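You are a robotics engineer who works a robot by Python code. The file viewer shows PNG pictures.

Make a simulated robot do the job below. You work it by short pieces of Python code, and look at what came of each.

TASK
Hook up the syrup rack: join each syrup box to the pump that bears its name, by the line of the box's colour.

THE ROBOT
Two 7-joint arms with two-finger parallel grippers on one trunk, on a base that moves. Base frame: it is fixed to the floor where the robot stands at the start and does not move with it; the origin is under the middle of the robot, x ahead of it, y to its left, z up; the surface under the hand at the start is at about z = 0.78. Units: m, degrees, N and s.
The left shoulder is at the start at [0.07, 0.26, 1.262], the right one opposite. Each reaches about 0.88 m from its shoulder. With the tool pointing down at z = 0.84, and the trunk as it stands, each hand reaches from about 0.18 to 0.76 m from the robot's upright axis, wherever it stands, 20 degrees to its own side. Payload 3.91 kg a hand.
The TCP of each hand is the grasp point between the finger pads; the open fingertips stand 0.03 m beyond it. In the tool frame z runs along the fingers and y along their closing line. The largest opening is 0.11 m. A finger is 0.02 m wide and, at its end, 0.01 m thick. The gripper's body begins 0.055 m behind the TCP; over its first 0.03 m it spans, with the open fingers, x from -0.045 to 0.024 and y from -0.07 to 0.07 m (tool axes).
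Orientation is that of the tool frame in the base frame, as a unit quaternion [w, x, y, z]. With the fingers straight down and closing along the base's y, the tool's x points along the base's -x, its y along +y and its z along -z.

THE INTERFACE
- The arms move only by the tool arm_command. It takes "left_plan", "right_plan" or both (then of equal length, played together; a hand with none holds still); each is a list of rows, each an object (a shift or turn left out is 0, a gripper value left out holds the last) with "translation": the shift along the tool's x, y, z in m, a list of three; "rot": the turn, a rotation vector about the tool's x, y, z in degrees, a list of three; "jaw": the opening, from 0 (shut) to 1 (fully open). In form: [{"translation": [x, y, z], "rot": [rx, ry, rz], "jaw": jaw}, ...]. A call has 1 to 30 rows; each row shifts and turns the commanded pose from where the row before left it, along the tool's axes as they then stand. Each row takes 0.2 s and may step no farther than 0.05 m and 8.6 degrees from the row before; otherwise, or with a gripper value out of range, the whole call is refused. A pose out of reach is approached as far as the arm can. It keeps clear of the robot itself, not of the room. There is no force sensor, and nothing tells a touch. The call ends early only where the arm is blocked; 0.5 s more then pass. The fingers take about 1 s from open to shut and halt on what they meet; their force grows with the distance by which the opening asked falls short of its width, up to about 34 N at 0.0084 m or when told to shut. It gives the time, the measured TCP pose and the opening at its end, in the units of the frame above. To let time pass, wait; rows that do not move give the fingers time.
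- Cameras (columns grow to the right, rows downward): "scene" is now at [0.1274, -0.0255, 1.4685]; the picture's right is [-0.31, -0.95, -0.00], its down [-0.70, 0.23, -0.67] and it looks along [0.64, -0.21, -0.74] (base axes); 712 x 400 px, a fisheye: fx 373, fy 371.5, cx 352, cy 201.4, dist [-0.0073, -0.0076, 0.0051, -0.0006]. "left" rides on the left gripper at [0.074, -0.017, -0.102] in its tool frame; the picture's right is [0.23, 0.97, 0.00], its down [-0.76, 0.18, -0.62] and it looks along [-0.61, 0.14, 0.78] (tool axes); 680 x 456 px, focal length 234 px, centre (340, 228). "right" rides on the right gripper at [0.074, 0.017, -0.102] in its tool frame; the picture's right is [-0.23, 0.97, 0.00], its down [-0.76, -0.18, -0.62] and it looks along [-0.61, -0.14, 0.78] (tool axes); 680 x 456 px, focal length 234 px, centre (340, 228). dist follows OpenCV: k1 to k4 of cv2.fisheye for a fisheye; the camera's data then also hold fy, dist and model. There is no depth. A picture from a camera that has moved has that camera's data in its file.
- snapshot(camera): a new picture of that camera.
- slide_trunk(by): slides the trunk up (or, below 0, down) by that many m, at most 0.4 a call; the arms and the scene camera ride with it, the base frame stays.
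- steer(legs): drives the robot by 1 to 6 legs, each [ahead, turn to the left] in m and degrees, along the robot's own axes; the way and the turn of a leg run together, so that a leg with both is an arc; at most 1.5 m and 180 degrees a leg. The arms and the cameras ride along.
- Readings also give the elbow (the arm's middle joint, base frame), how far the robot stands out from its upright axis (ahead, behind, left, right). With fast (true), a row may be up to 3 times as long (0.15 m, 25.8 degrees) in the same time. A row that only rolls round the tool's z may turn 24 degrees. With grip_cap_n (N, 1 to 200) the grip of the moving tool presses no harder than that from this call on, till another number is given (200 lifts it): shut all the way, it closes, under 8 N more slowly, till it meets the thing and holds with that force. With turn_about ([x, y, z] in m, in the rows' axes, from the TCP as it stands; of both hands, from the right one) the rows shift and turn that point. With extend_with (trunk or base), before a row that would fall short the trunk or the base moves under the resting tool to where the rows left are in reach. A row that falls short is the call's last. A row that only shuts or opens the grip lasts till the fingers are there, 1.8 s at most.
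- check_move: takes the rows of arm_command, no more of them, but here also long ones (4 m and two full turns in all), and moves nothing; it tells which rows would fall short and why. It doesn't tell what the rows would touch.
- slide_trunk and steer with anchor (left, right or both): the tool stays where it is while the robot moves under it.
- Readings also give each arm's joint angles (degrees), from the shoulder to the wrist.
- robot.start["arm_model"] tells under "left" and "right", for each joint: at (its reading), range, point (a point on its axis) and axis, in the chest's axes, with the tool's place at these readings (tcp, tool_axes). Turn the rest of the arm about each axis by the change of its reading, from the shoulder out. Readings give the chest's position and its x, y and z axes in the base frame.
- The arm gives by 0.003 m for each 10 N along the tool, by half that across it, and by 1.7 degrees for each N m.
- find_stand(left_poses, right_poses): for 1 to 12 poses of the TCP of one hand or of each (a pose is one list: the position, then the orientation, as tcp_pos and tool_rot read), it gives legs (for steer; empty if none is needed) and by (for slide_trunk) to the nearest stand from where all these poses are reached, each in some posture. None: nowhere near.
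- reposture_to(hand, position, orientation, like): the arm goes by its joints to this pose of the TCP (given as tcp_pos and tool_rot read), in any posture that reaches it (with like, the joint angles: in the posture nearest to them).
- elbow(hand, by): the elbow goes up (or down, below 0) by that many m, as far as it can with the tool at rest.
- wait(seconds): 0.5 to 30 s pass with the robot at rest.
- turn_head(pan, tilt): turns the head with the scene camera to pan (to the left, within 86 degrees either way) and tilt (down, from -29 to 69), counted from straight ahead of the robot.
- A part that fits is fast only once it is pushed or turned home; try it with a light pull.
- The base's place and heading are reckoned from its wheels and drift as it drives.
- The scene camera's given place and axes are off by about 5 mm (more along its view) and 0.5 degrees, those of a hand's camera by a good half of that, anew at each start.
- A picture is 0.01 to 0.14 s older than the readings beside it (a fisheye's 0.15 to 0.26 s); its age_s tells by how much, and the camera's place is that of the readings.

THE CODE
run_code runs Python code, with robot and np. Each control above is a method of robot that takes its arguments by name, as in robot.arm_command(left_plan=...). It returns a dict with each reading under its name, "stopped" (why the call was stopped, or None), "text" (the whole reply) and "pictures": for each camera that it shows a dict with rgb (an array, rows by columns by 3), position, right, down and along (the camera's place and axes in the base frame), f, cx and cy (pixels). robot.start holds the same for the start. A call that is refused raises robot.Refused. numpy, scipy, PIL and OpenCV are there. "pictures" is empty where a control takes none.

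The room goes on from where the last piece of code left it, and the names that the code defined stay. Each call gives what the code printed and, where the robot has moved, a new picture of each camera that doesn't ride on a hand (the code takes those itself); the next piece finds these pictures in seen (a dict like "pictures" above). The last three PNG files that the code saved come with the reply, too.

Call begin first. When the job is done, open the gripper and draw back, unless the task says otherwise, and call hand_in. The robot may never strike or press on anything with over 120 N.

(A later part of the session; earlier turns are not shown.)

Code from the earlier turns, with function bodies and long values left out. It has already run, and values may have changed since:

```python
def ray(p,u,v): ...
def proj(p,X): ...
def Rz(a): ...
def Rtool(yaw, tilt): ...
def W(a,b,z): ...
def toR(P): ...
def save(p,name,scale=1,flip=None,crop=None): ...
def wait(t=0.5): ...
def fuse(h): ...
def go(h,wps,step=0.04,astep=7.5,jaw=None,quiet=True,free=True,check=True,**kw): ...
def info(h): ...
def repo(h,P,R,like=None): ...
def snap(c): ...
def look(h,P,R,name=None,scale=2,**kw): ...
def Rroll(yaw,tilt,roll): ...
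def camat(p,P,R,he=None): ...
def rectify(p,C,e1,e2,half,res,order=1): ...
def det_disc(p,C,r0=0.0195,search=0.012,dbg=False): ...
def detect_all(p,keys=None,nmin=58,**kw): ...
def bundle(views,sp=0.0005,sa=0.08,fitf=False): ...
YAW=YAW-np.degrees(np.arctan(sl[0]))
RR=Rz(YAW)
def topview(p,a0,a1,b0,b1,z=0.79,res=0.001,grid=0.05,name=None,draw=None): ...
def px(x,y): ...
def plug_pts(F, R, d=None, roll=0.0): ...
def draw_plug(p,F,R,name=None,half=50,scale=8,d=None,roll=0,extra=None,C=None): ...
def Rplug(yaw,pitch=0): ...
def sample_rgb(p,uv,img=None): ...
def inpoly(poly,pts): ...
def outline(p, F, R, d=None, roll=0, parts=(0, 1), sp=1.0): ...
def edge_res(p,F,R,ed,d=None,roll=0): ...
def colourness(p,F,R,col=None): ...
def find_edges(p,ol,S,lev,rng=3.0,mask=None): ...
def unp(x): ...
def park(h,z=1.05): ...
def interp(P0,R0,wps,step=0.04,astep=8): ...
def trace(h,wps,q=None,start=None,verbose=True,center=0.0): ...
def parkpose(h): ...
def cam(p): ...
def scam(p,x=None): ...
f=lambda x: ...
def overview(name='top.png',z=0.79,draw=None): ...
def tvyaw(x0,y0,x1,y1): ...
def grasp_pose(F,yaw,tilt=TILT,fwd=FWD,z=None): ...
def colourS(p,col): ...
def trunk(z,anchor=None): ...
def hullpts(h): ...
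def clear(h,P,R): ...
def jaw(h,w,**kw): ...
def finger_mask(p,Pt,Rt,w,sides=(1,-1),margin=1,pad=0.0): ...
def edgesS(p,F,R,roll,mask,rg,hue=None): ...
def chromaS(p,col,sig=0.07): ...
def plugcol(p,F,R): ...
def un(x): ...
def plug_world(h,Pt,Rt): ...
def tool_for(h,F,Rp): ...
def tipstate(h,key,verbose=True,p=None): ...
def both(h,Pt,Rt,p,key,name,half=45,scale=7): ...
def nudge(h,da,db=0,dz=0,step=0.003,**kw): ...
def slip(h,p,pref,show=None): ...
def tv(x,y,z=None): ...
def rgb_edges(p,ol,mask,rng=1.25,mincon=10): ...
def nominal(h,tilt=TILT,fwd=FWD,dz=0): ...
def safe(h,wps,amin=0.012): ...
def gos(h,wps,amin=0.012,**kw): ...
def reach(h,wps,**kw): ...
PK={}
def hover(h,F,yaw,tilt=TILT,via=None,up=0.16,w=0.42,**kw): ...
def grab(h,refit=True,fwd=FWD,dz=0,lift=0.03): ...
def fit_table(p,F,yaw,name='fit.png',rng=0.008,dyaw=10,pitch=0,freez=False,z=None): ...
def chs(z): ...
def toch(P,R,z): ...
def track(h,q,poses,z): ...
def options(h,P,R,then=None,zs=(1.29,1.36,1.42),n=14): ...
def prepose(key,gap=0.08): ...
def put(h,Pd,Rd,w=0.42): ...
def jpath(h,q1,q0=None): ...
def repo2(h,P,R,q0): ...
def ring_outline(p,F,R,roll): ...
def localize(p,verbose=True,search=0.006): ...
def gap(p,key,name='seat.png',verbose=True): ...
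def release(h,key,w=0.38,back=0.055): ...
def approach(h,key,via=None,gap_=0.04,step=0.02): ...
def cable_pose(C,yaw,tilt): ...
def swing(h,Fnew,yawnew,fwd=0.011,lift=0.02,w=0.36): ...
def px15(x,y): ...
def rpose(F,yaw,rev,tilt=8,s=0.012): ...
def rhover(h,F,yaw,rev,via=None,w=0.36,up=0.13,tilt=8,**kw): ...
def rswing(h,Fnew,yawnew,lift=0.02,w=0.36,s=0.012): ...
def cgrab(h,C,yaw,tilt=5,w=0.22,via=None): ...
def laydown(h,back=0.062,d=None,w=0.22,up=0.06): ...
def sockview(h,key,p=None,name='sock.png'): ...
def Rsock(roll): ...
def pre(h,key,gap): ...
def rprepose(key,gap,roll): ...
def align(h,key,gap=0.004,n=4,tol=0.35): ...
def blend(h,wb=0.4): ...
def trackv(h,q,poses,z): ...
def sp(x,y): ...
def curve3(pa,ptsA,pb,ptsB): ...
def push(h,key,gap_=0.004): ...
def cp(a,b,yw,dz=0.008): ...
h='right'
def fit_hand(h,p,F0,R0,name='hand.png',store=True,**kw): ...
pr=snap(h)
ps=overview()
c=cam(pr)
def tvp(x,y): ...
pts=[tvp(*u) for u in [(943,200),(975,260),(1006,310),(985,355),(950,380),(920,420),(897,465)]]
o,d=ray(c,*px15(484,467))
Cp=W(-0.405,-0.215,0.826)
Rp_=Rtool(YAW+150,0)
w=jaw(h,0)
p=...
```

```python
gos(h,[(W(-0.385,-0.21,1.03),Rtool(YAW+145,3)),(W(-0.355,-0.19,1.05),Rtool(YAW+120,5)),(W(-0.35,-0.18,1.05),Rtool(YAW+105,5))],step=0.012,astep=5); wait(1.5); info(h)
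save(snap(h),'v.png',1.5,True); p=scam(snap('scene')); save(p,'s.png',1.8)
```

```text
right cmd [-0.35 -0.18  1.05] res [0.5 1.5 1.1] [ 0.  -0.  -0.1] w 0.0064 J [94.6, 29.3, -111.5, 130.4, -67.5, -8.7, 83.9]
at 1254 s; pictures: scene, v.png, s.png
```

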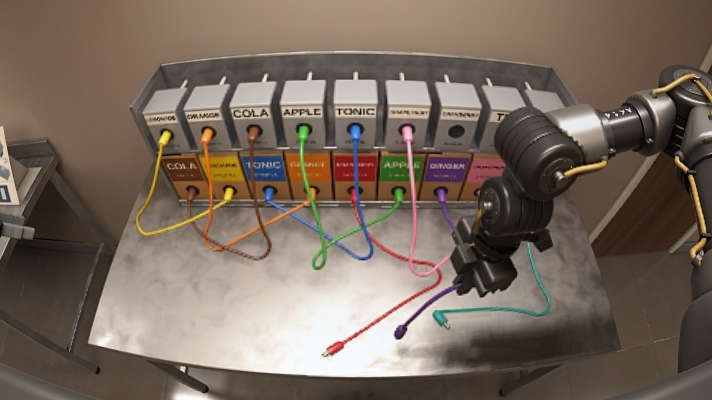

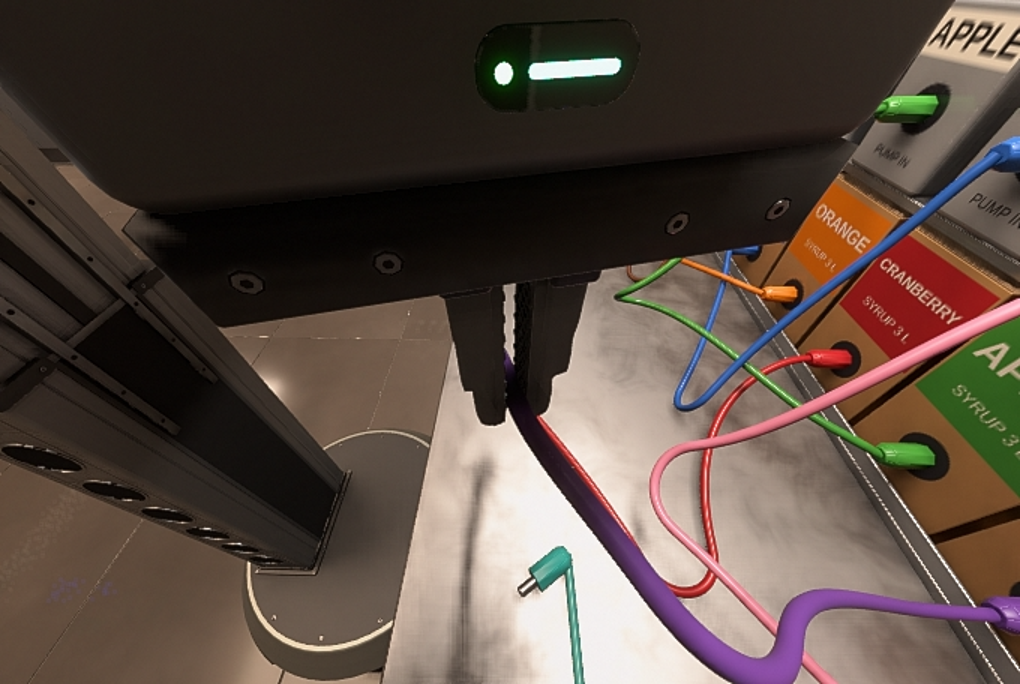

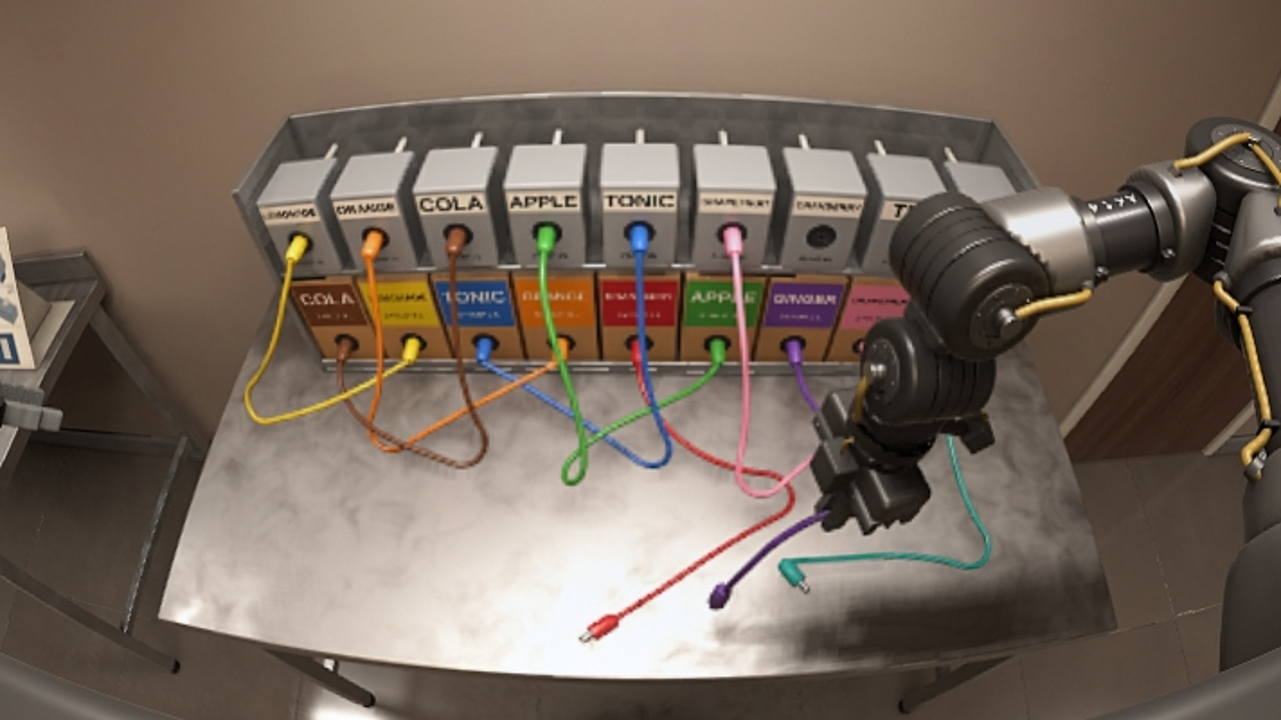

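```python
R_=Rtool(YAW+105,5)
gos(h,[(W(-0.35,-0.185,1.0),R_),(W(-0.347,-0.215,0.95),R_),(W(-0.343,-0.26,0.89),R_),(W(-0.338,-0.30,0.84),R_),(W(-0.337,-0.31,0.818),R_)],step=0.012); wait()
jaw(h,0.3); gos(h,[(W(-0.337,-0.31,0.90),R_),(W(-0.36,-0.33,0.97),Rtool(YAW+105,20))],step=0.02); wait()
p=overview(); save(snap(h),'v.png',1.5,True)
```

```text
at 1266 s; pictures: scene, top.png, v.png
```

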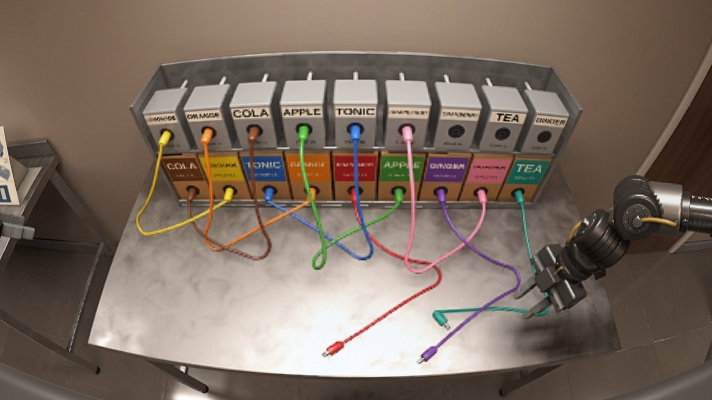

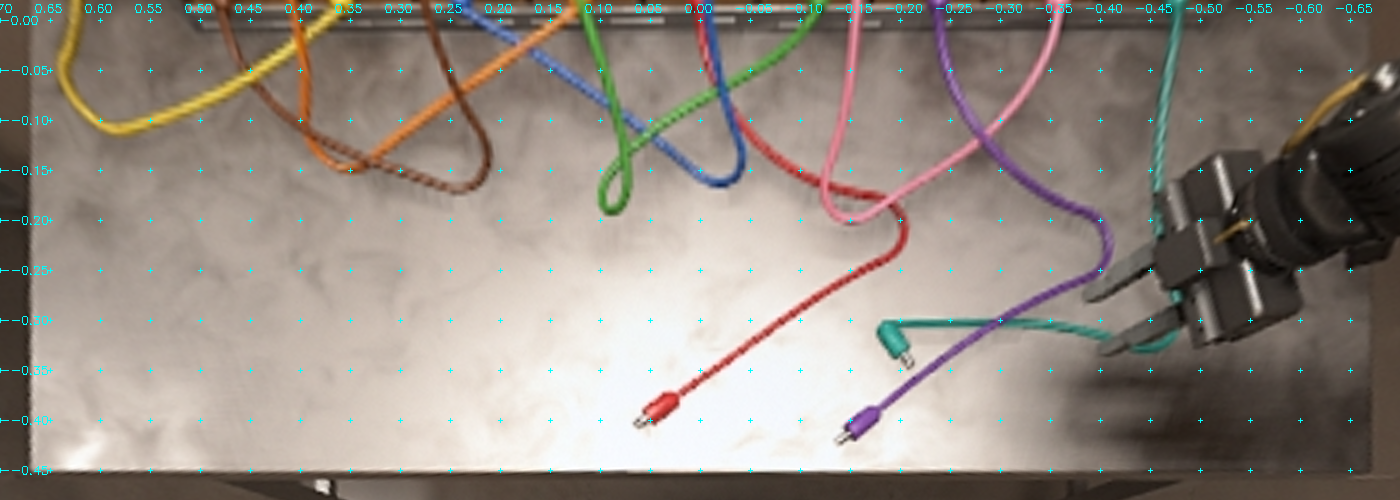

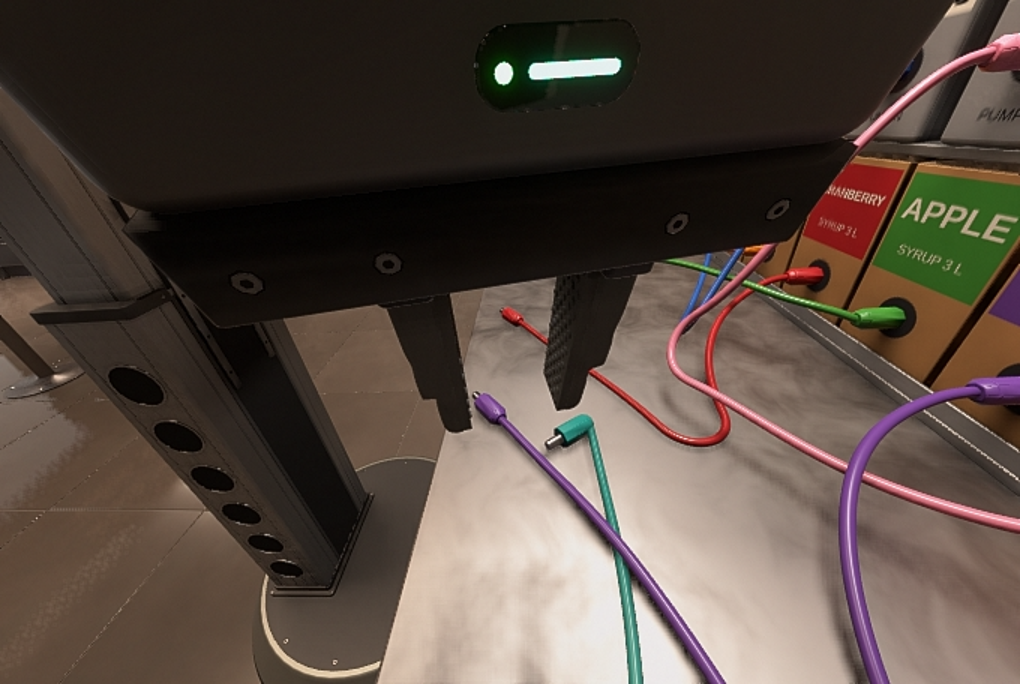

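```python
hover(h,tv(849,432),YAW+130,up=0.10,w=0.42)
p=grab(h)
```

```text
right cmd [-0.3941 -0.1701  0.8597] res [-0.3  1.3 -1.1] [-0.1  0.   0. ] w 0.0462 J [68.0, 33.9, -118.9, 102.0, -40.1, 1.8, 22.1]
plug [-0.4113 -0.1504  0.7918] yaw 128.6 pitch -6.8 roll 1 moved [ 0.7 -1.4 -0. ] res 0.33 n 106
plug [-0.4112 -0.1497  0.7918] yaw 128.4 pitch -0.0 roll -1 moved [ 0.1  0.7 -0. ] res 0.18 n 97
right cmd [-0.3938 -0.1715  0.8149] res [ 0.1  1.2 -0.2] [-0.1 -0.   0. ] w 0.0462 J [62.9, 31.6, -119.9, 93.4, -36.1, 3.1, 18.4]
width 0.0182
inhand init [-1.5 -1.5] final [-1.9 -0.  -0.5  0.1 -2.5  0.4] tip [-1.9  0.  -1.1] n 72 27 res 0.50
at 1274 s; pictures: scene, v.png, fit.png, hand.png
```

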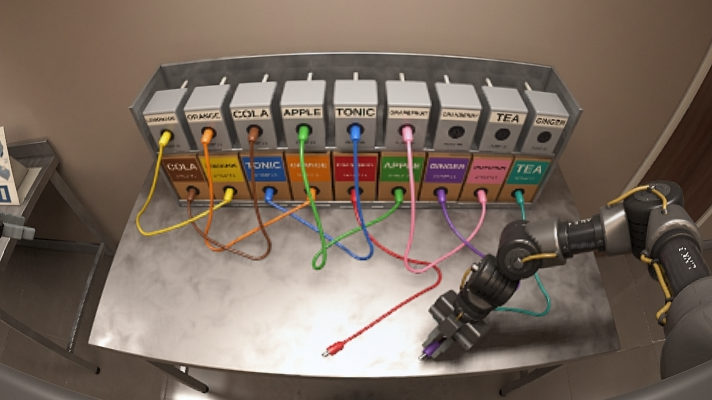

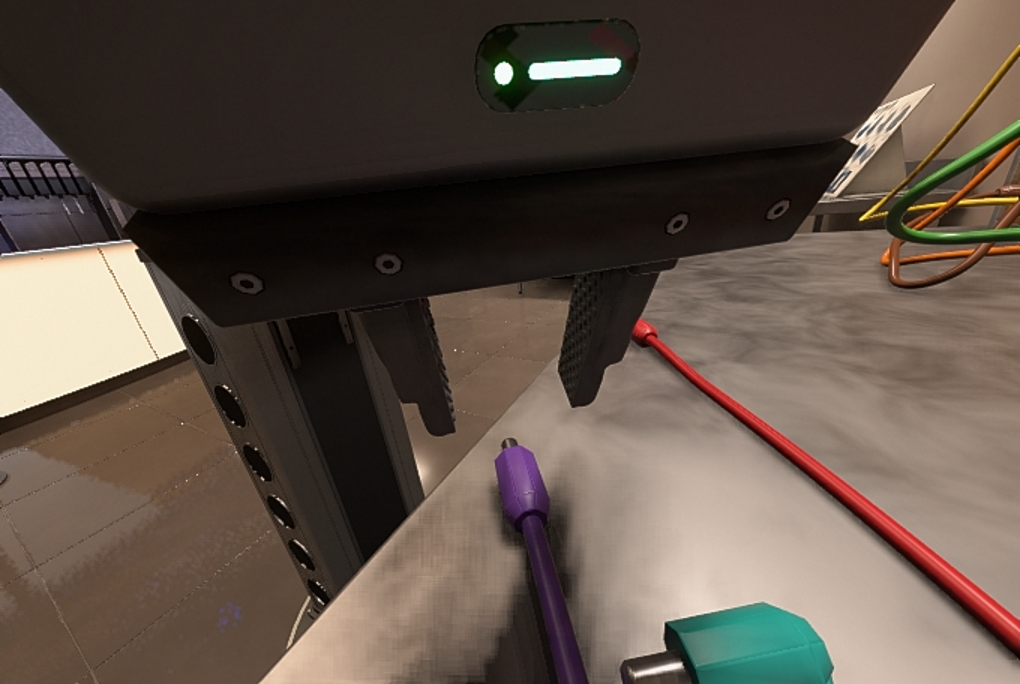

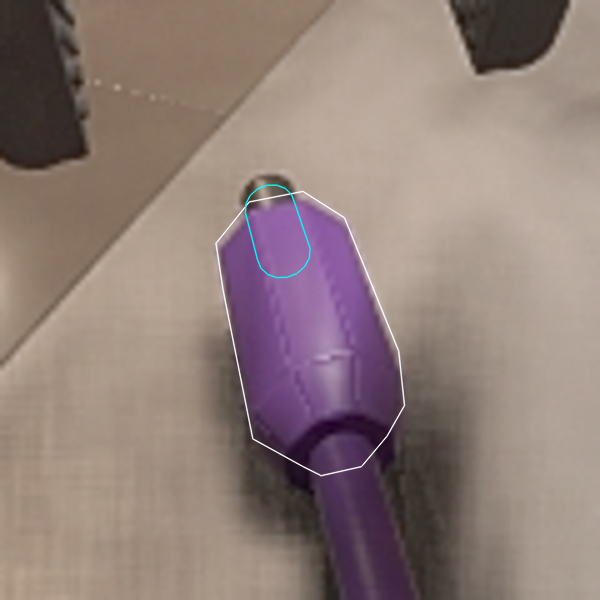

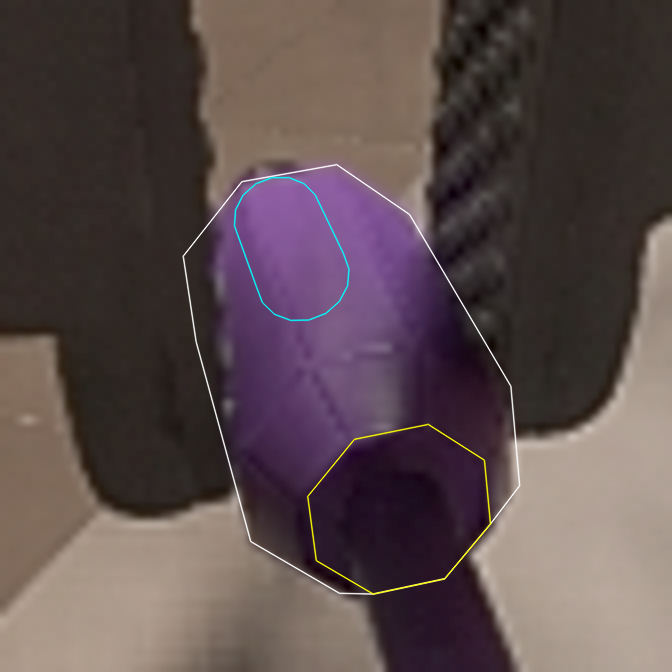

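```python
approach(h,'P9',via=[(W(-0.39,-0.18,0.98),Rtool(YAW+125,30)),(W(-0.33,-0.27,1.13),Rtool(YAW+90,30)),(W(-0.22,-0.39,1.13),Rtool(YAW+35,30)),(W(-0.14,-0.44,1.09),Rtool(YAW+5,30))],step=0.018)
localize(PK[h]['p2']); p=scam(snap('scene')); save(p,'s.png',1.8)
```

```text
right cmd [-0.0814 -0.4413  1.0792] res [ 0.5 -0.   0.1] [ 0.  -0.3  0. ] w 0.0182 J [91.7, 54.7, -107.1, 87.4, -47.8, -15.1, 120.5]
{'c': 0.7, 'du': -0.5, 'dv': -0.25, 'mm': 0.4}
inhand init [0.  1.5] final [ 0.1 -0.2 -1.2  0.3  0.2 -3.3] tip [ 0.1 -0.1 -1.1] n 71 37 res 0.55
P9 tip mm [-38.3  -0.7   0.6] yaw 0.1 pitch 0.1 true-cmd [ 1.2 -0.2  0.2] read-cmd [ 0.5 -0.   0.1] ['B7', 'B8', 'P7', 'P8'] w 0.0182
inhand init [-1.5 -1.5] final [-1.9 -0.  -0.5  0.1 -2.5  0.4] tip [-1.9  0.  -1.1] n 72 27 res 0.50
every row is in reach
loc {'B7': (54, 19.93), 'B8': (54, 19.92), 'P7': (70, 18.6), 'P8': (72, 18.57)} true-cmd [ 1.2 -0.2  0.2] [ 0.1  -0.06  0.05] res 0.20
at 1283 s; pictures: scene, v.png, hand.png, s.png
```

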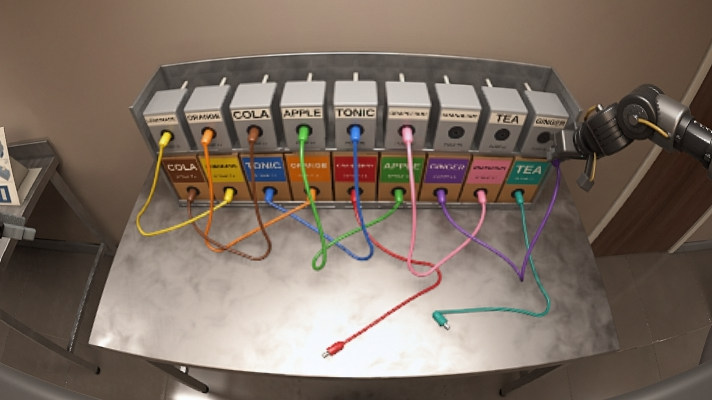

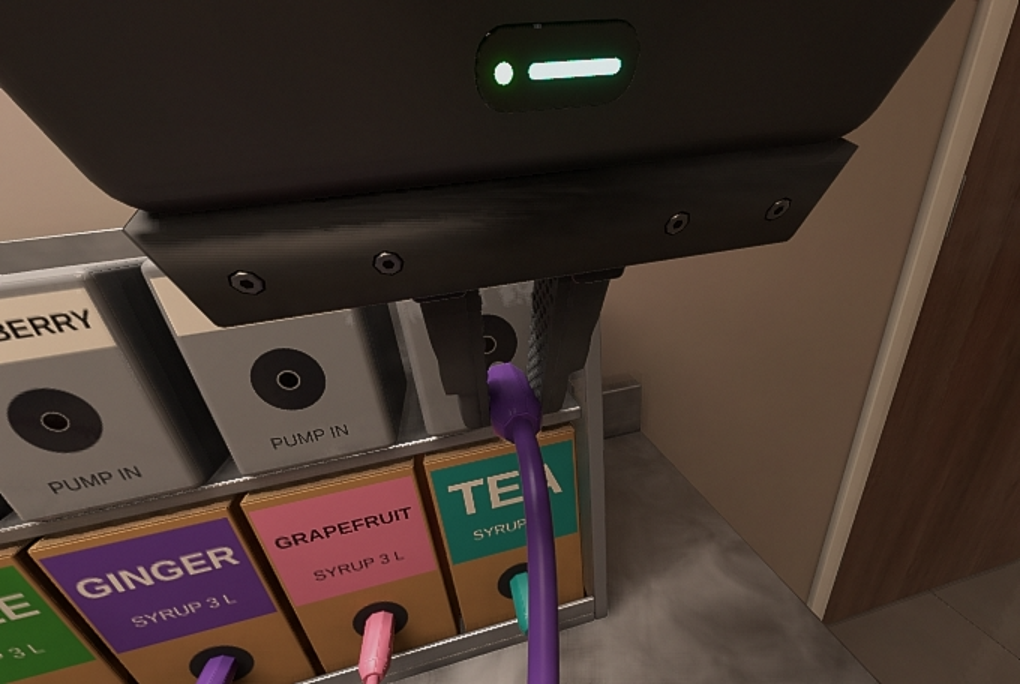

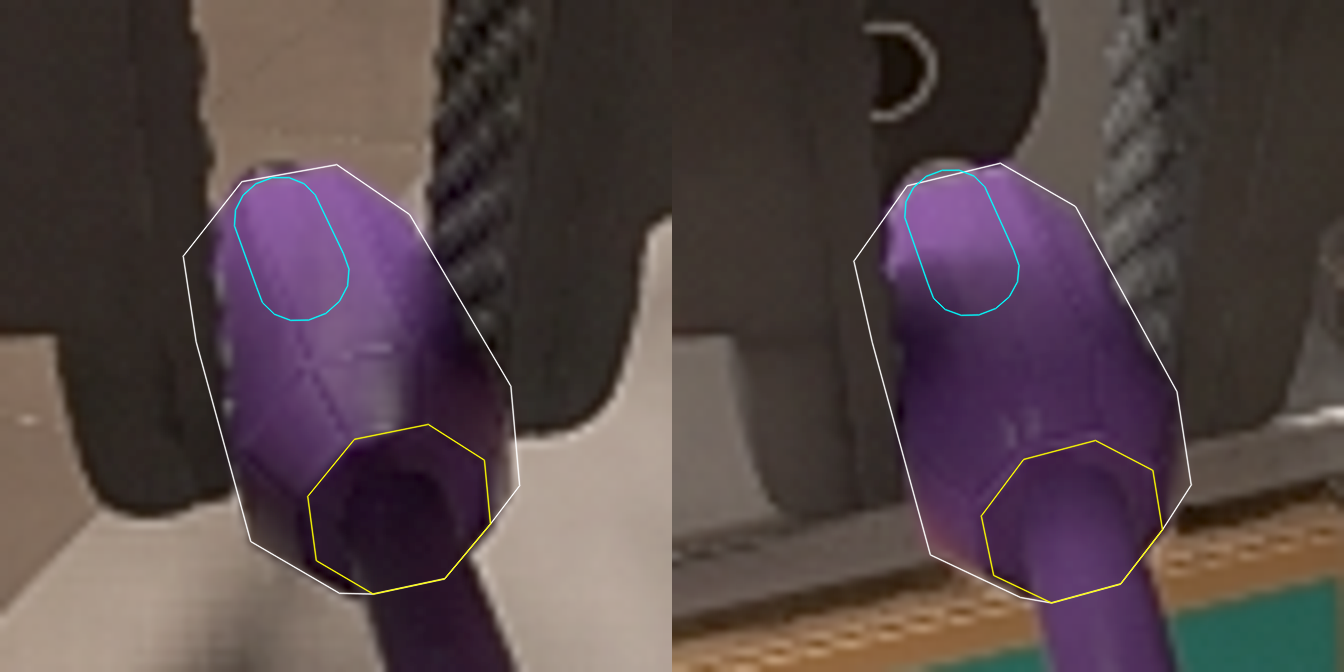

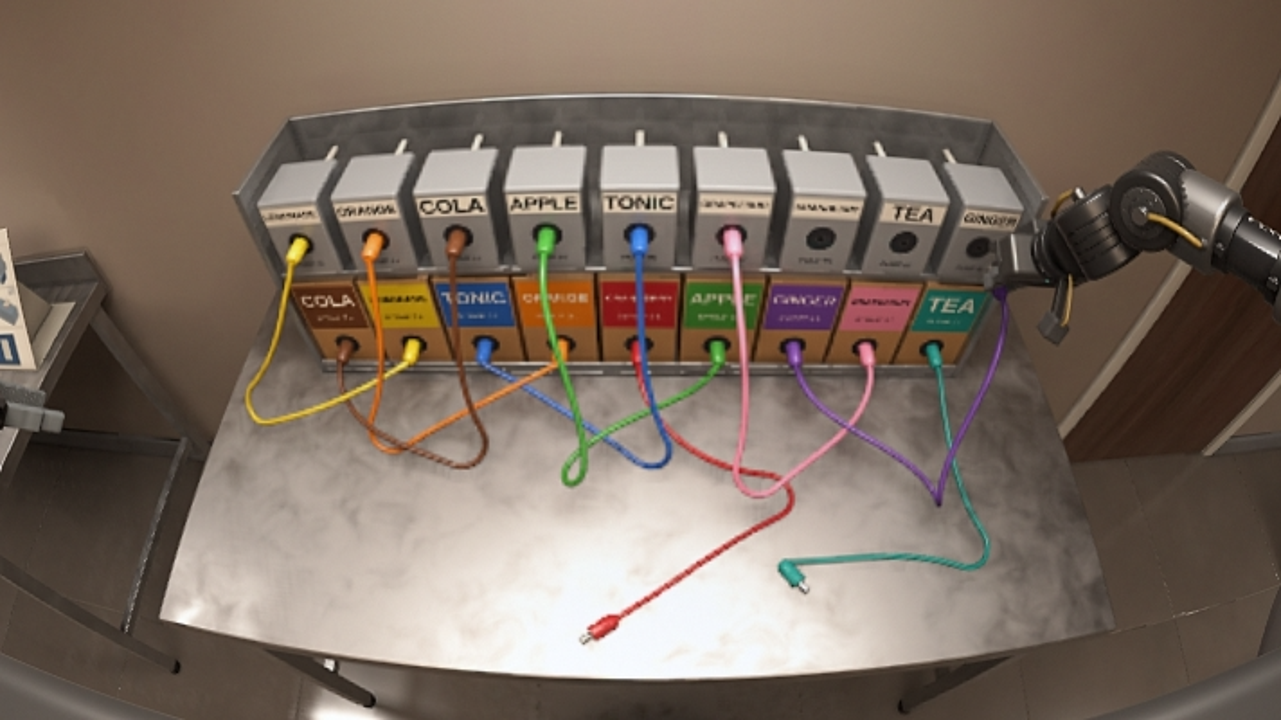

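```python
blend(h,0.5); ok=push(h,'P9'); print(ok)
if ok:
    p=release(h,'P9',w=0.42); save(p,'v.png',1.5,True)
```

```text
inhand init [-1.5 -1.5] final [-1.9 -0.  -0.5  0.1 -2.5  0.4] tip [-1.9  0.  -1.1] n 72 27 res 0.50
inhand init [0.  1.5] final [ 0.1 -0.2 -1.2  0.3  0.2 -3.3] tip [ 0.1 -0.1 -1.1] n 71 37 res 0.55
P9 tip mm [-3.8  0.2 -0.1] yaw 0.1 pitch 0.0 true-cmd [ 0.1 -0.  -0.1] read-cmd [ 0.4 -0.2  0. ] ['B8', 'P8'] w 0.0182
   cmd 4.5 tip [3.6 0.2 0.4] lag 0.9 read 0.8 slip -0.1 0.96 ['P8']
   cmd 12.0 tip [8.7 0.1 0.6] lag 3.3 read 3.8 slip 0.2 0.84 ['P8']
   cmd 20.0 tip [14.6  0.1  0.6] lag 5.4 read 5.1 slip 0.0 0.94 ['P8']
   cmd 21.7 tip [14.5  0.1  0.6] lag 7.2 read 6.7 slip 0.0 0.93 ['P8']
   cmd 12.3 tip [15.   0.3  0.4] lag -2.7 read -2.3 slip 0.0 0.93 ['P8']
HOME at 14.5; after light pull 15.0
True
P9 gap -0.8 mm [ 0.  -0.   0.1 -0.6 -2.7] n 120 ['P7', 'P8', 'P9']
at 1296 s; pictures: scene, seat.png, v.png
```

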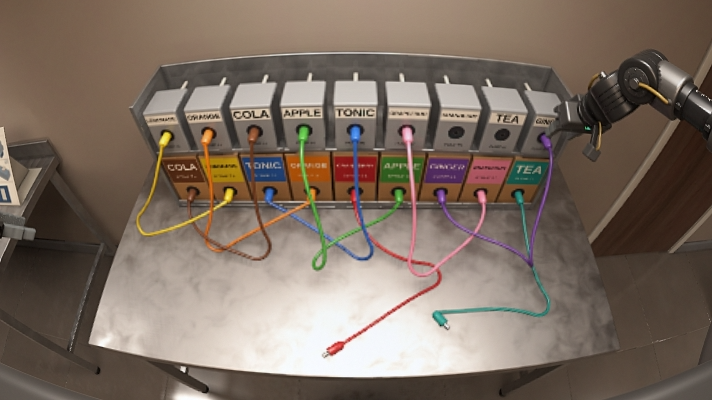

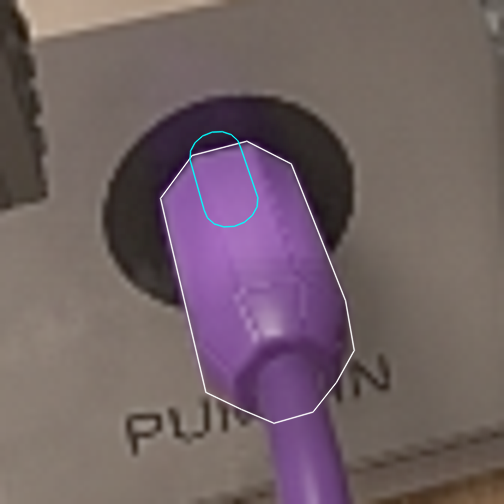

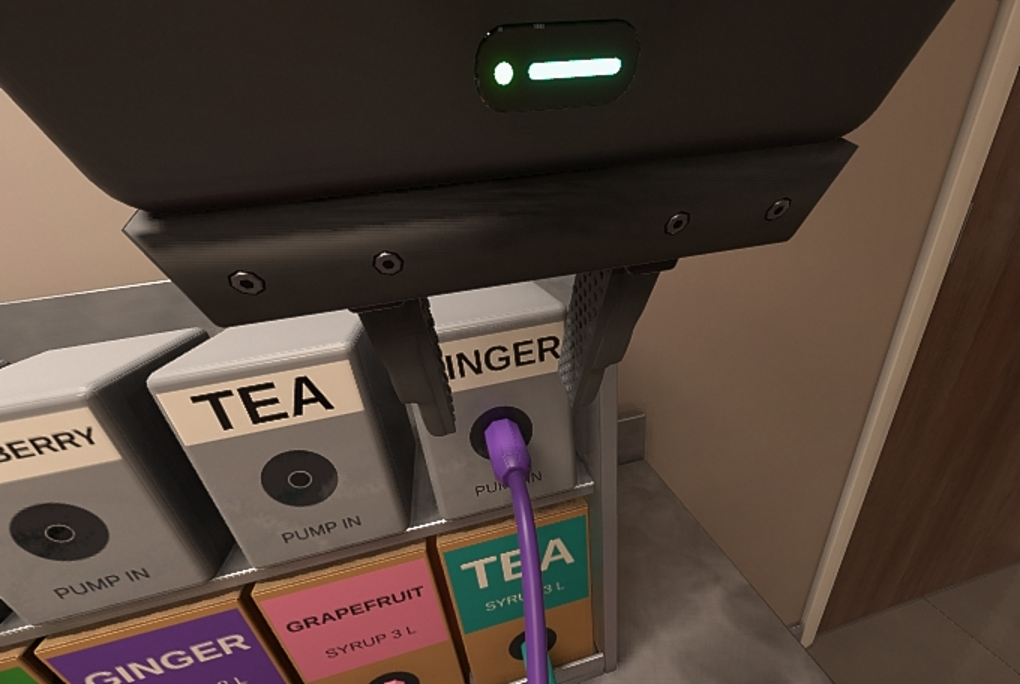

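```python
Pc,Rc=cgrab(h,W(-0.3025,-0.243,0.79),YAW+90,tilt=8,via=[(W(-0.18,-0.43,1.17),Rtool(YAW+20,30)),(W(-0.35,-0.33,1.10),Rtool(YAW+70,20)),(W(-0.33,-0.25,0.96),Rtool(YAW+90,10))])
```

```text
right cmd [-0.3029 -0.2465  0.8449] res [-0.4 -0.1  0.2] [ 0.1  0.3 -0. ] w 0.0241 J [70.2, 36.1, -117.7, 97.7, -45.1, -16.2, 57.1]
at 1301 s; pictures: scene, v.png, tl.png
```

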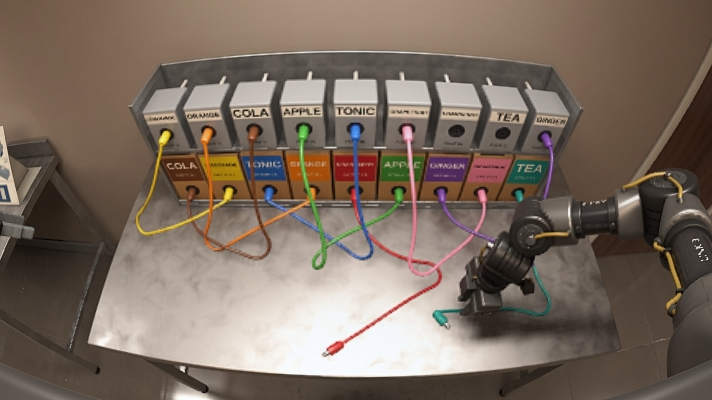

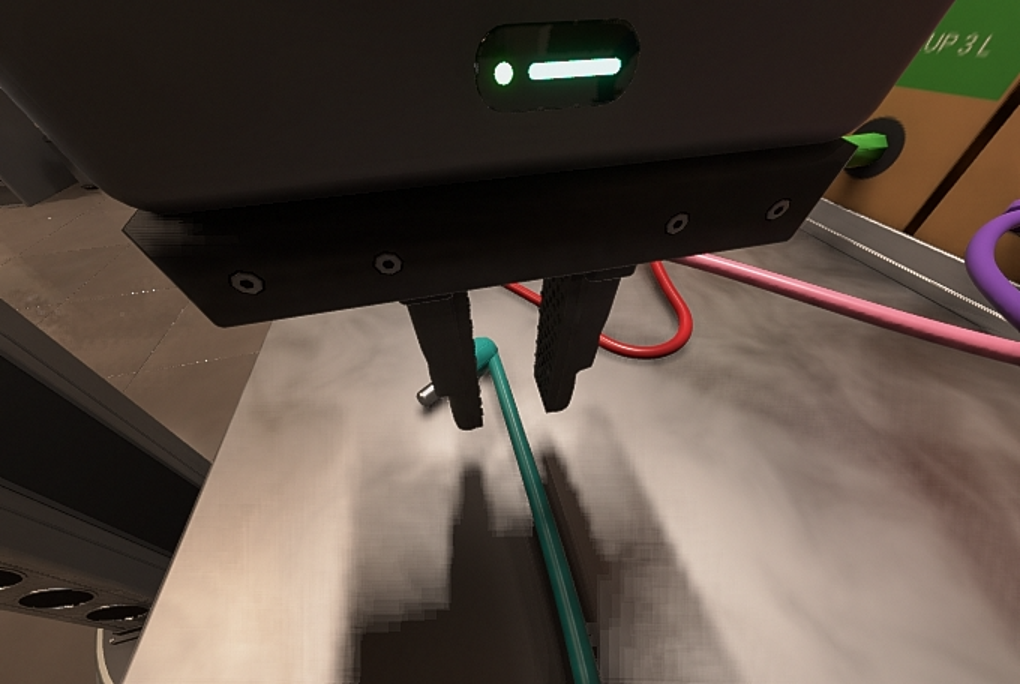

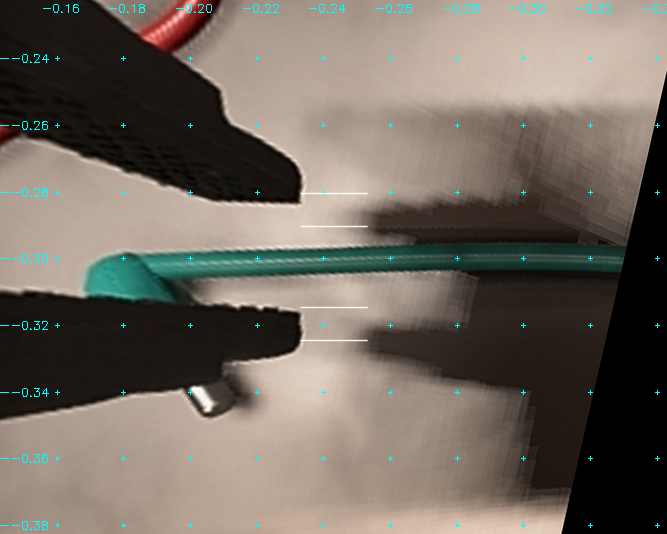

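```python
gos(h,[(Pc,Rc)],step=0.008); wait(); print('width',jaw(h,0))
gos(h,[(Pc+RR@[-0.008,0.0,0.03],Rc),(Pc+RR@[-0.03,0.0,0.068],Rc)],step=0.012); wait(1)
p=scam(snap('scene')); save(p,'s0.png',4,crop=(390,250,530,350))
laydown(h,back=0.062,d=Rz(YAW+85)[:,0],up=0.08); p=overview()
```

```text
width 0.0066
at 1314 s; pictures: scene, s0.png, top.png
```

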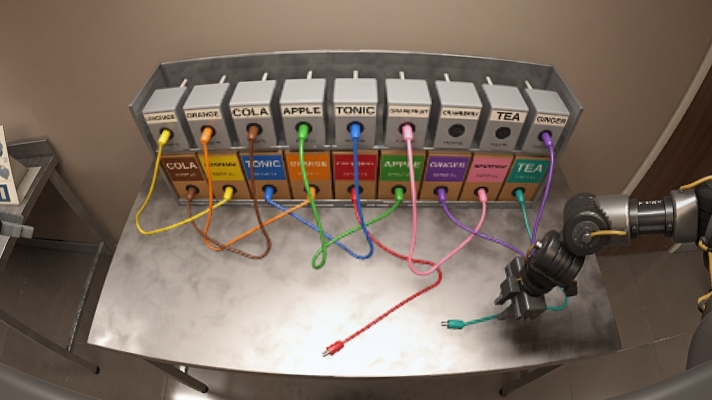

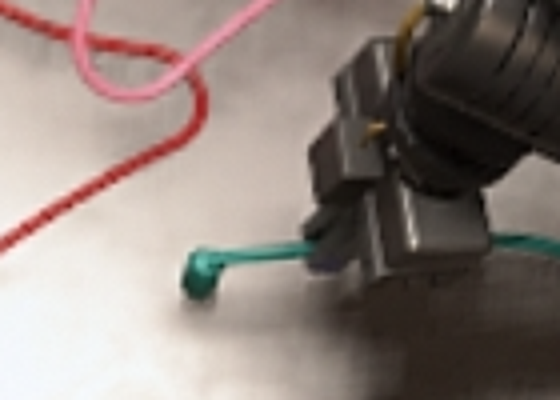

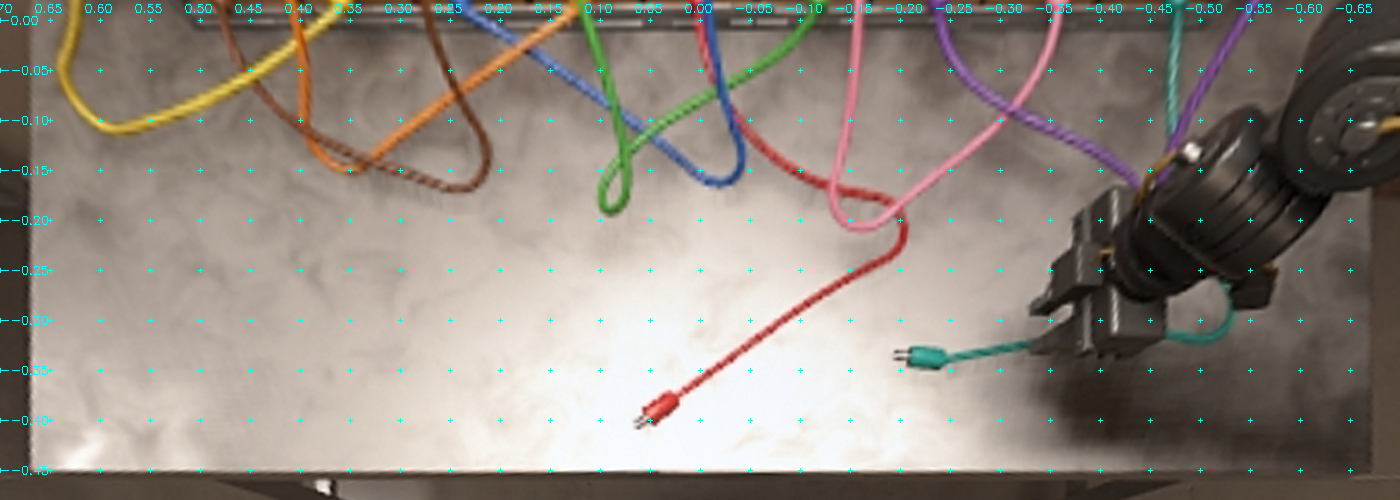

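```python
hover(h,tv(909,356),YAW+86,up=0.09,w=0.42)
p=grab(h)
```

```text
right cmd [-0.3379 -0.237   0.8601] res [ 0.4 -0.3  0.8] [-0.3 -0.1  0.2] w 0.0466 J [62.9, 49.9, -113.5, 104.2, -25.9, -7.1, 45.7]
plug [-0.336  -0.2096  0.7918] yaw 84.5 pitch 0.0 roll 2 moved [-0.  -0.6 -0. ] res 0.24 n 116
plug [-0.3362 -0.2103  0.7918] yaw 84.6 pitch -0.3 roll 3 moved [-0.2 -0.7 -0. ] res 0.22 n 116
right cmd [-0.3389 -0.2383  0.8149] res [-0.7 -0.5 -0. ] [-0.3  0.   0. ] w 0.0466 J [58.4, 46.8, -115.1, 97.2, -20.4, -5.8, 43.7]
width 0.0179
inhand init [0.  1.5] final [-0.8  0.1 -1.3  0.4 -2.1  0.4] tip [-0.8  0.2 -1.8] n 73 41 res 0.50
at 1321 s; pictures: scene, v.png, fit.png, hand.png
```

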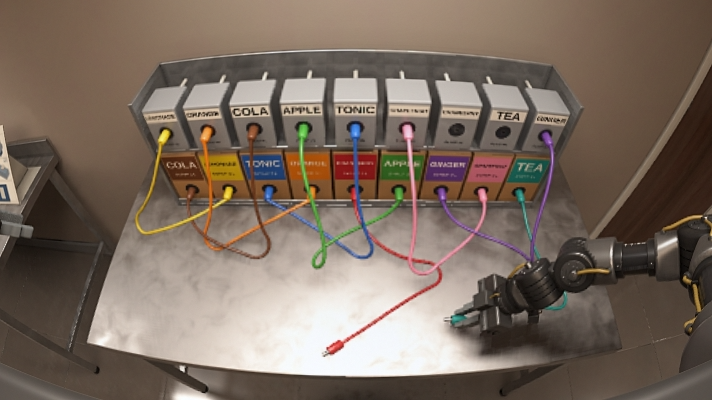

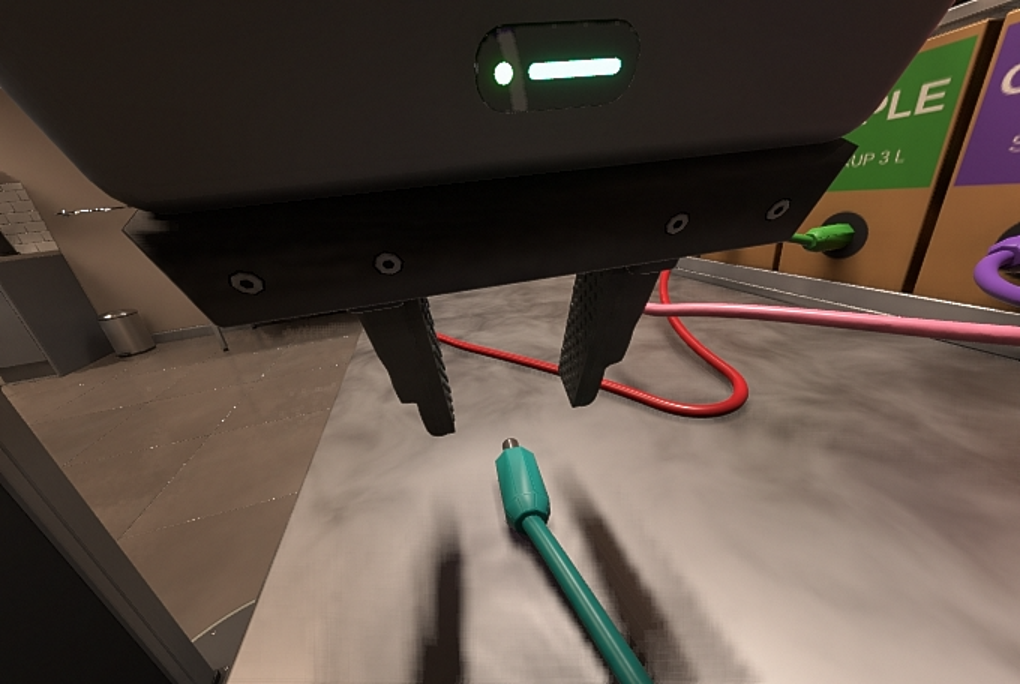

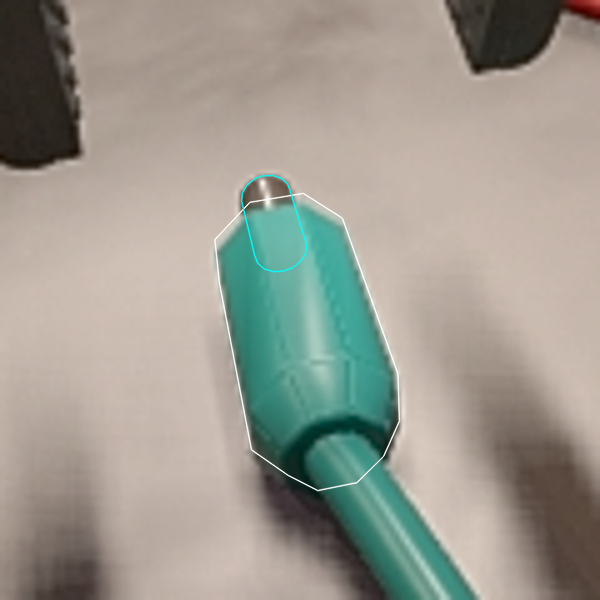

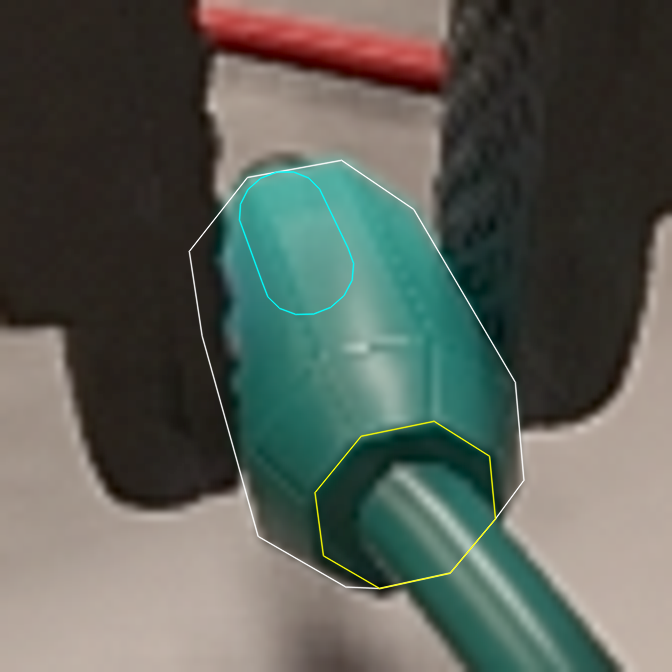

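```python
approach(h,'P8',via=[(W(-0.34,-0.25,0.98),Rtool(YAW+80,30)),(W(-0.27,-0.28,1.10),Rtool(YAW+50,30)),(W(-0.15,-0.325,1.10),Rtool(YAW+8,30))],step=0.018)
localize(PK[h]['p2']); p=scam(snap('scene')); save(p,'s.png',1.8)
```

```text
right cmd [-0.0827 -0.3308  1.0798] res [0.9 0.3 0.5] [-0.   0.1 -0.1] w 0.0185 J [92.7, 43.9, -106.3, 93.8, -55.4, -22.2, 137.3]
{'c': 0.23, 'du': -0.5, 'dv': -1.25, 'mm': 1.2}
inhand init [-1.   1.5] final [ 0.2  0.1 -1.1  0.8  0.7 -1.1] tip [ 0.2  0.3 -1. ] n 72 32 res 0.43
P8 tip mm [-38.7  -0.6  -1.6] yaw -0.1 pitch -0.1 true-cmd [ 1.2 -0.6 -1.6] read-cmd [0.9 0.3 0.5] ['B6', 'B7', 'B9', 'P7', 'P9'] w 0.0185
inhand init [0.  1.5] final [-0.8  0.1 -1.3  0.4 -2.1  0.4] tip [-0.8  0.2 -1.8] n 73 41 res 0.50
every row is in reach
loc {'B6': (55, 19.97), 'B7': (55, 19.94), 'B9': (58, 19.88), 'P7': (72, 18.6), 'P9': (51, 18.58)} true-cmd [ 1.2 -0.6 -1.6] [ 0.17  0.12 -0.1 ] res 0.23
at 1329 s; pictures: scene, v.png, hand.png, s.png
```

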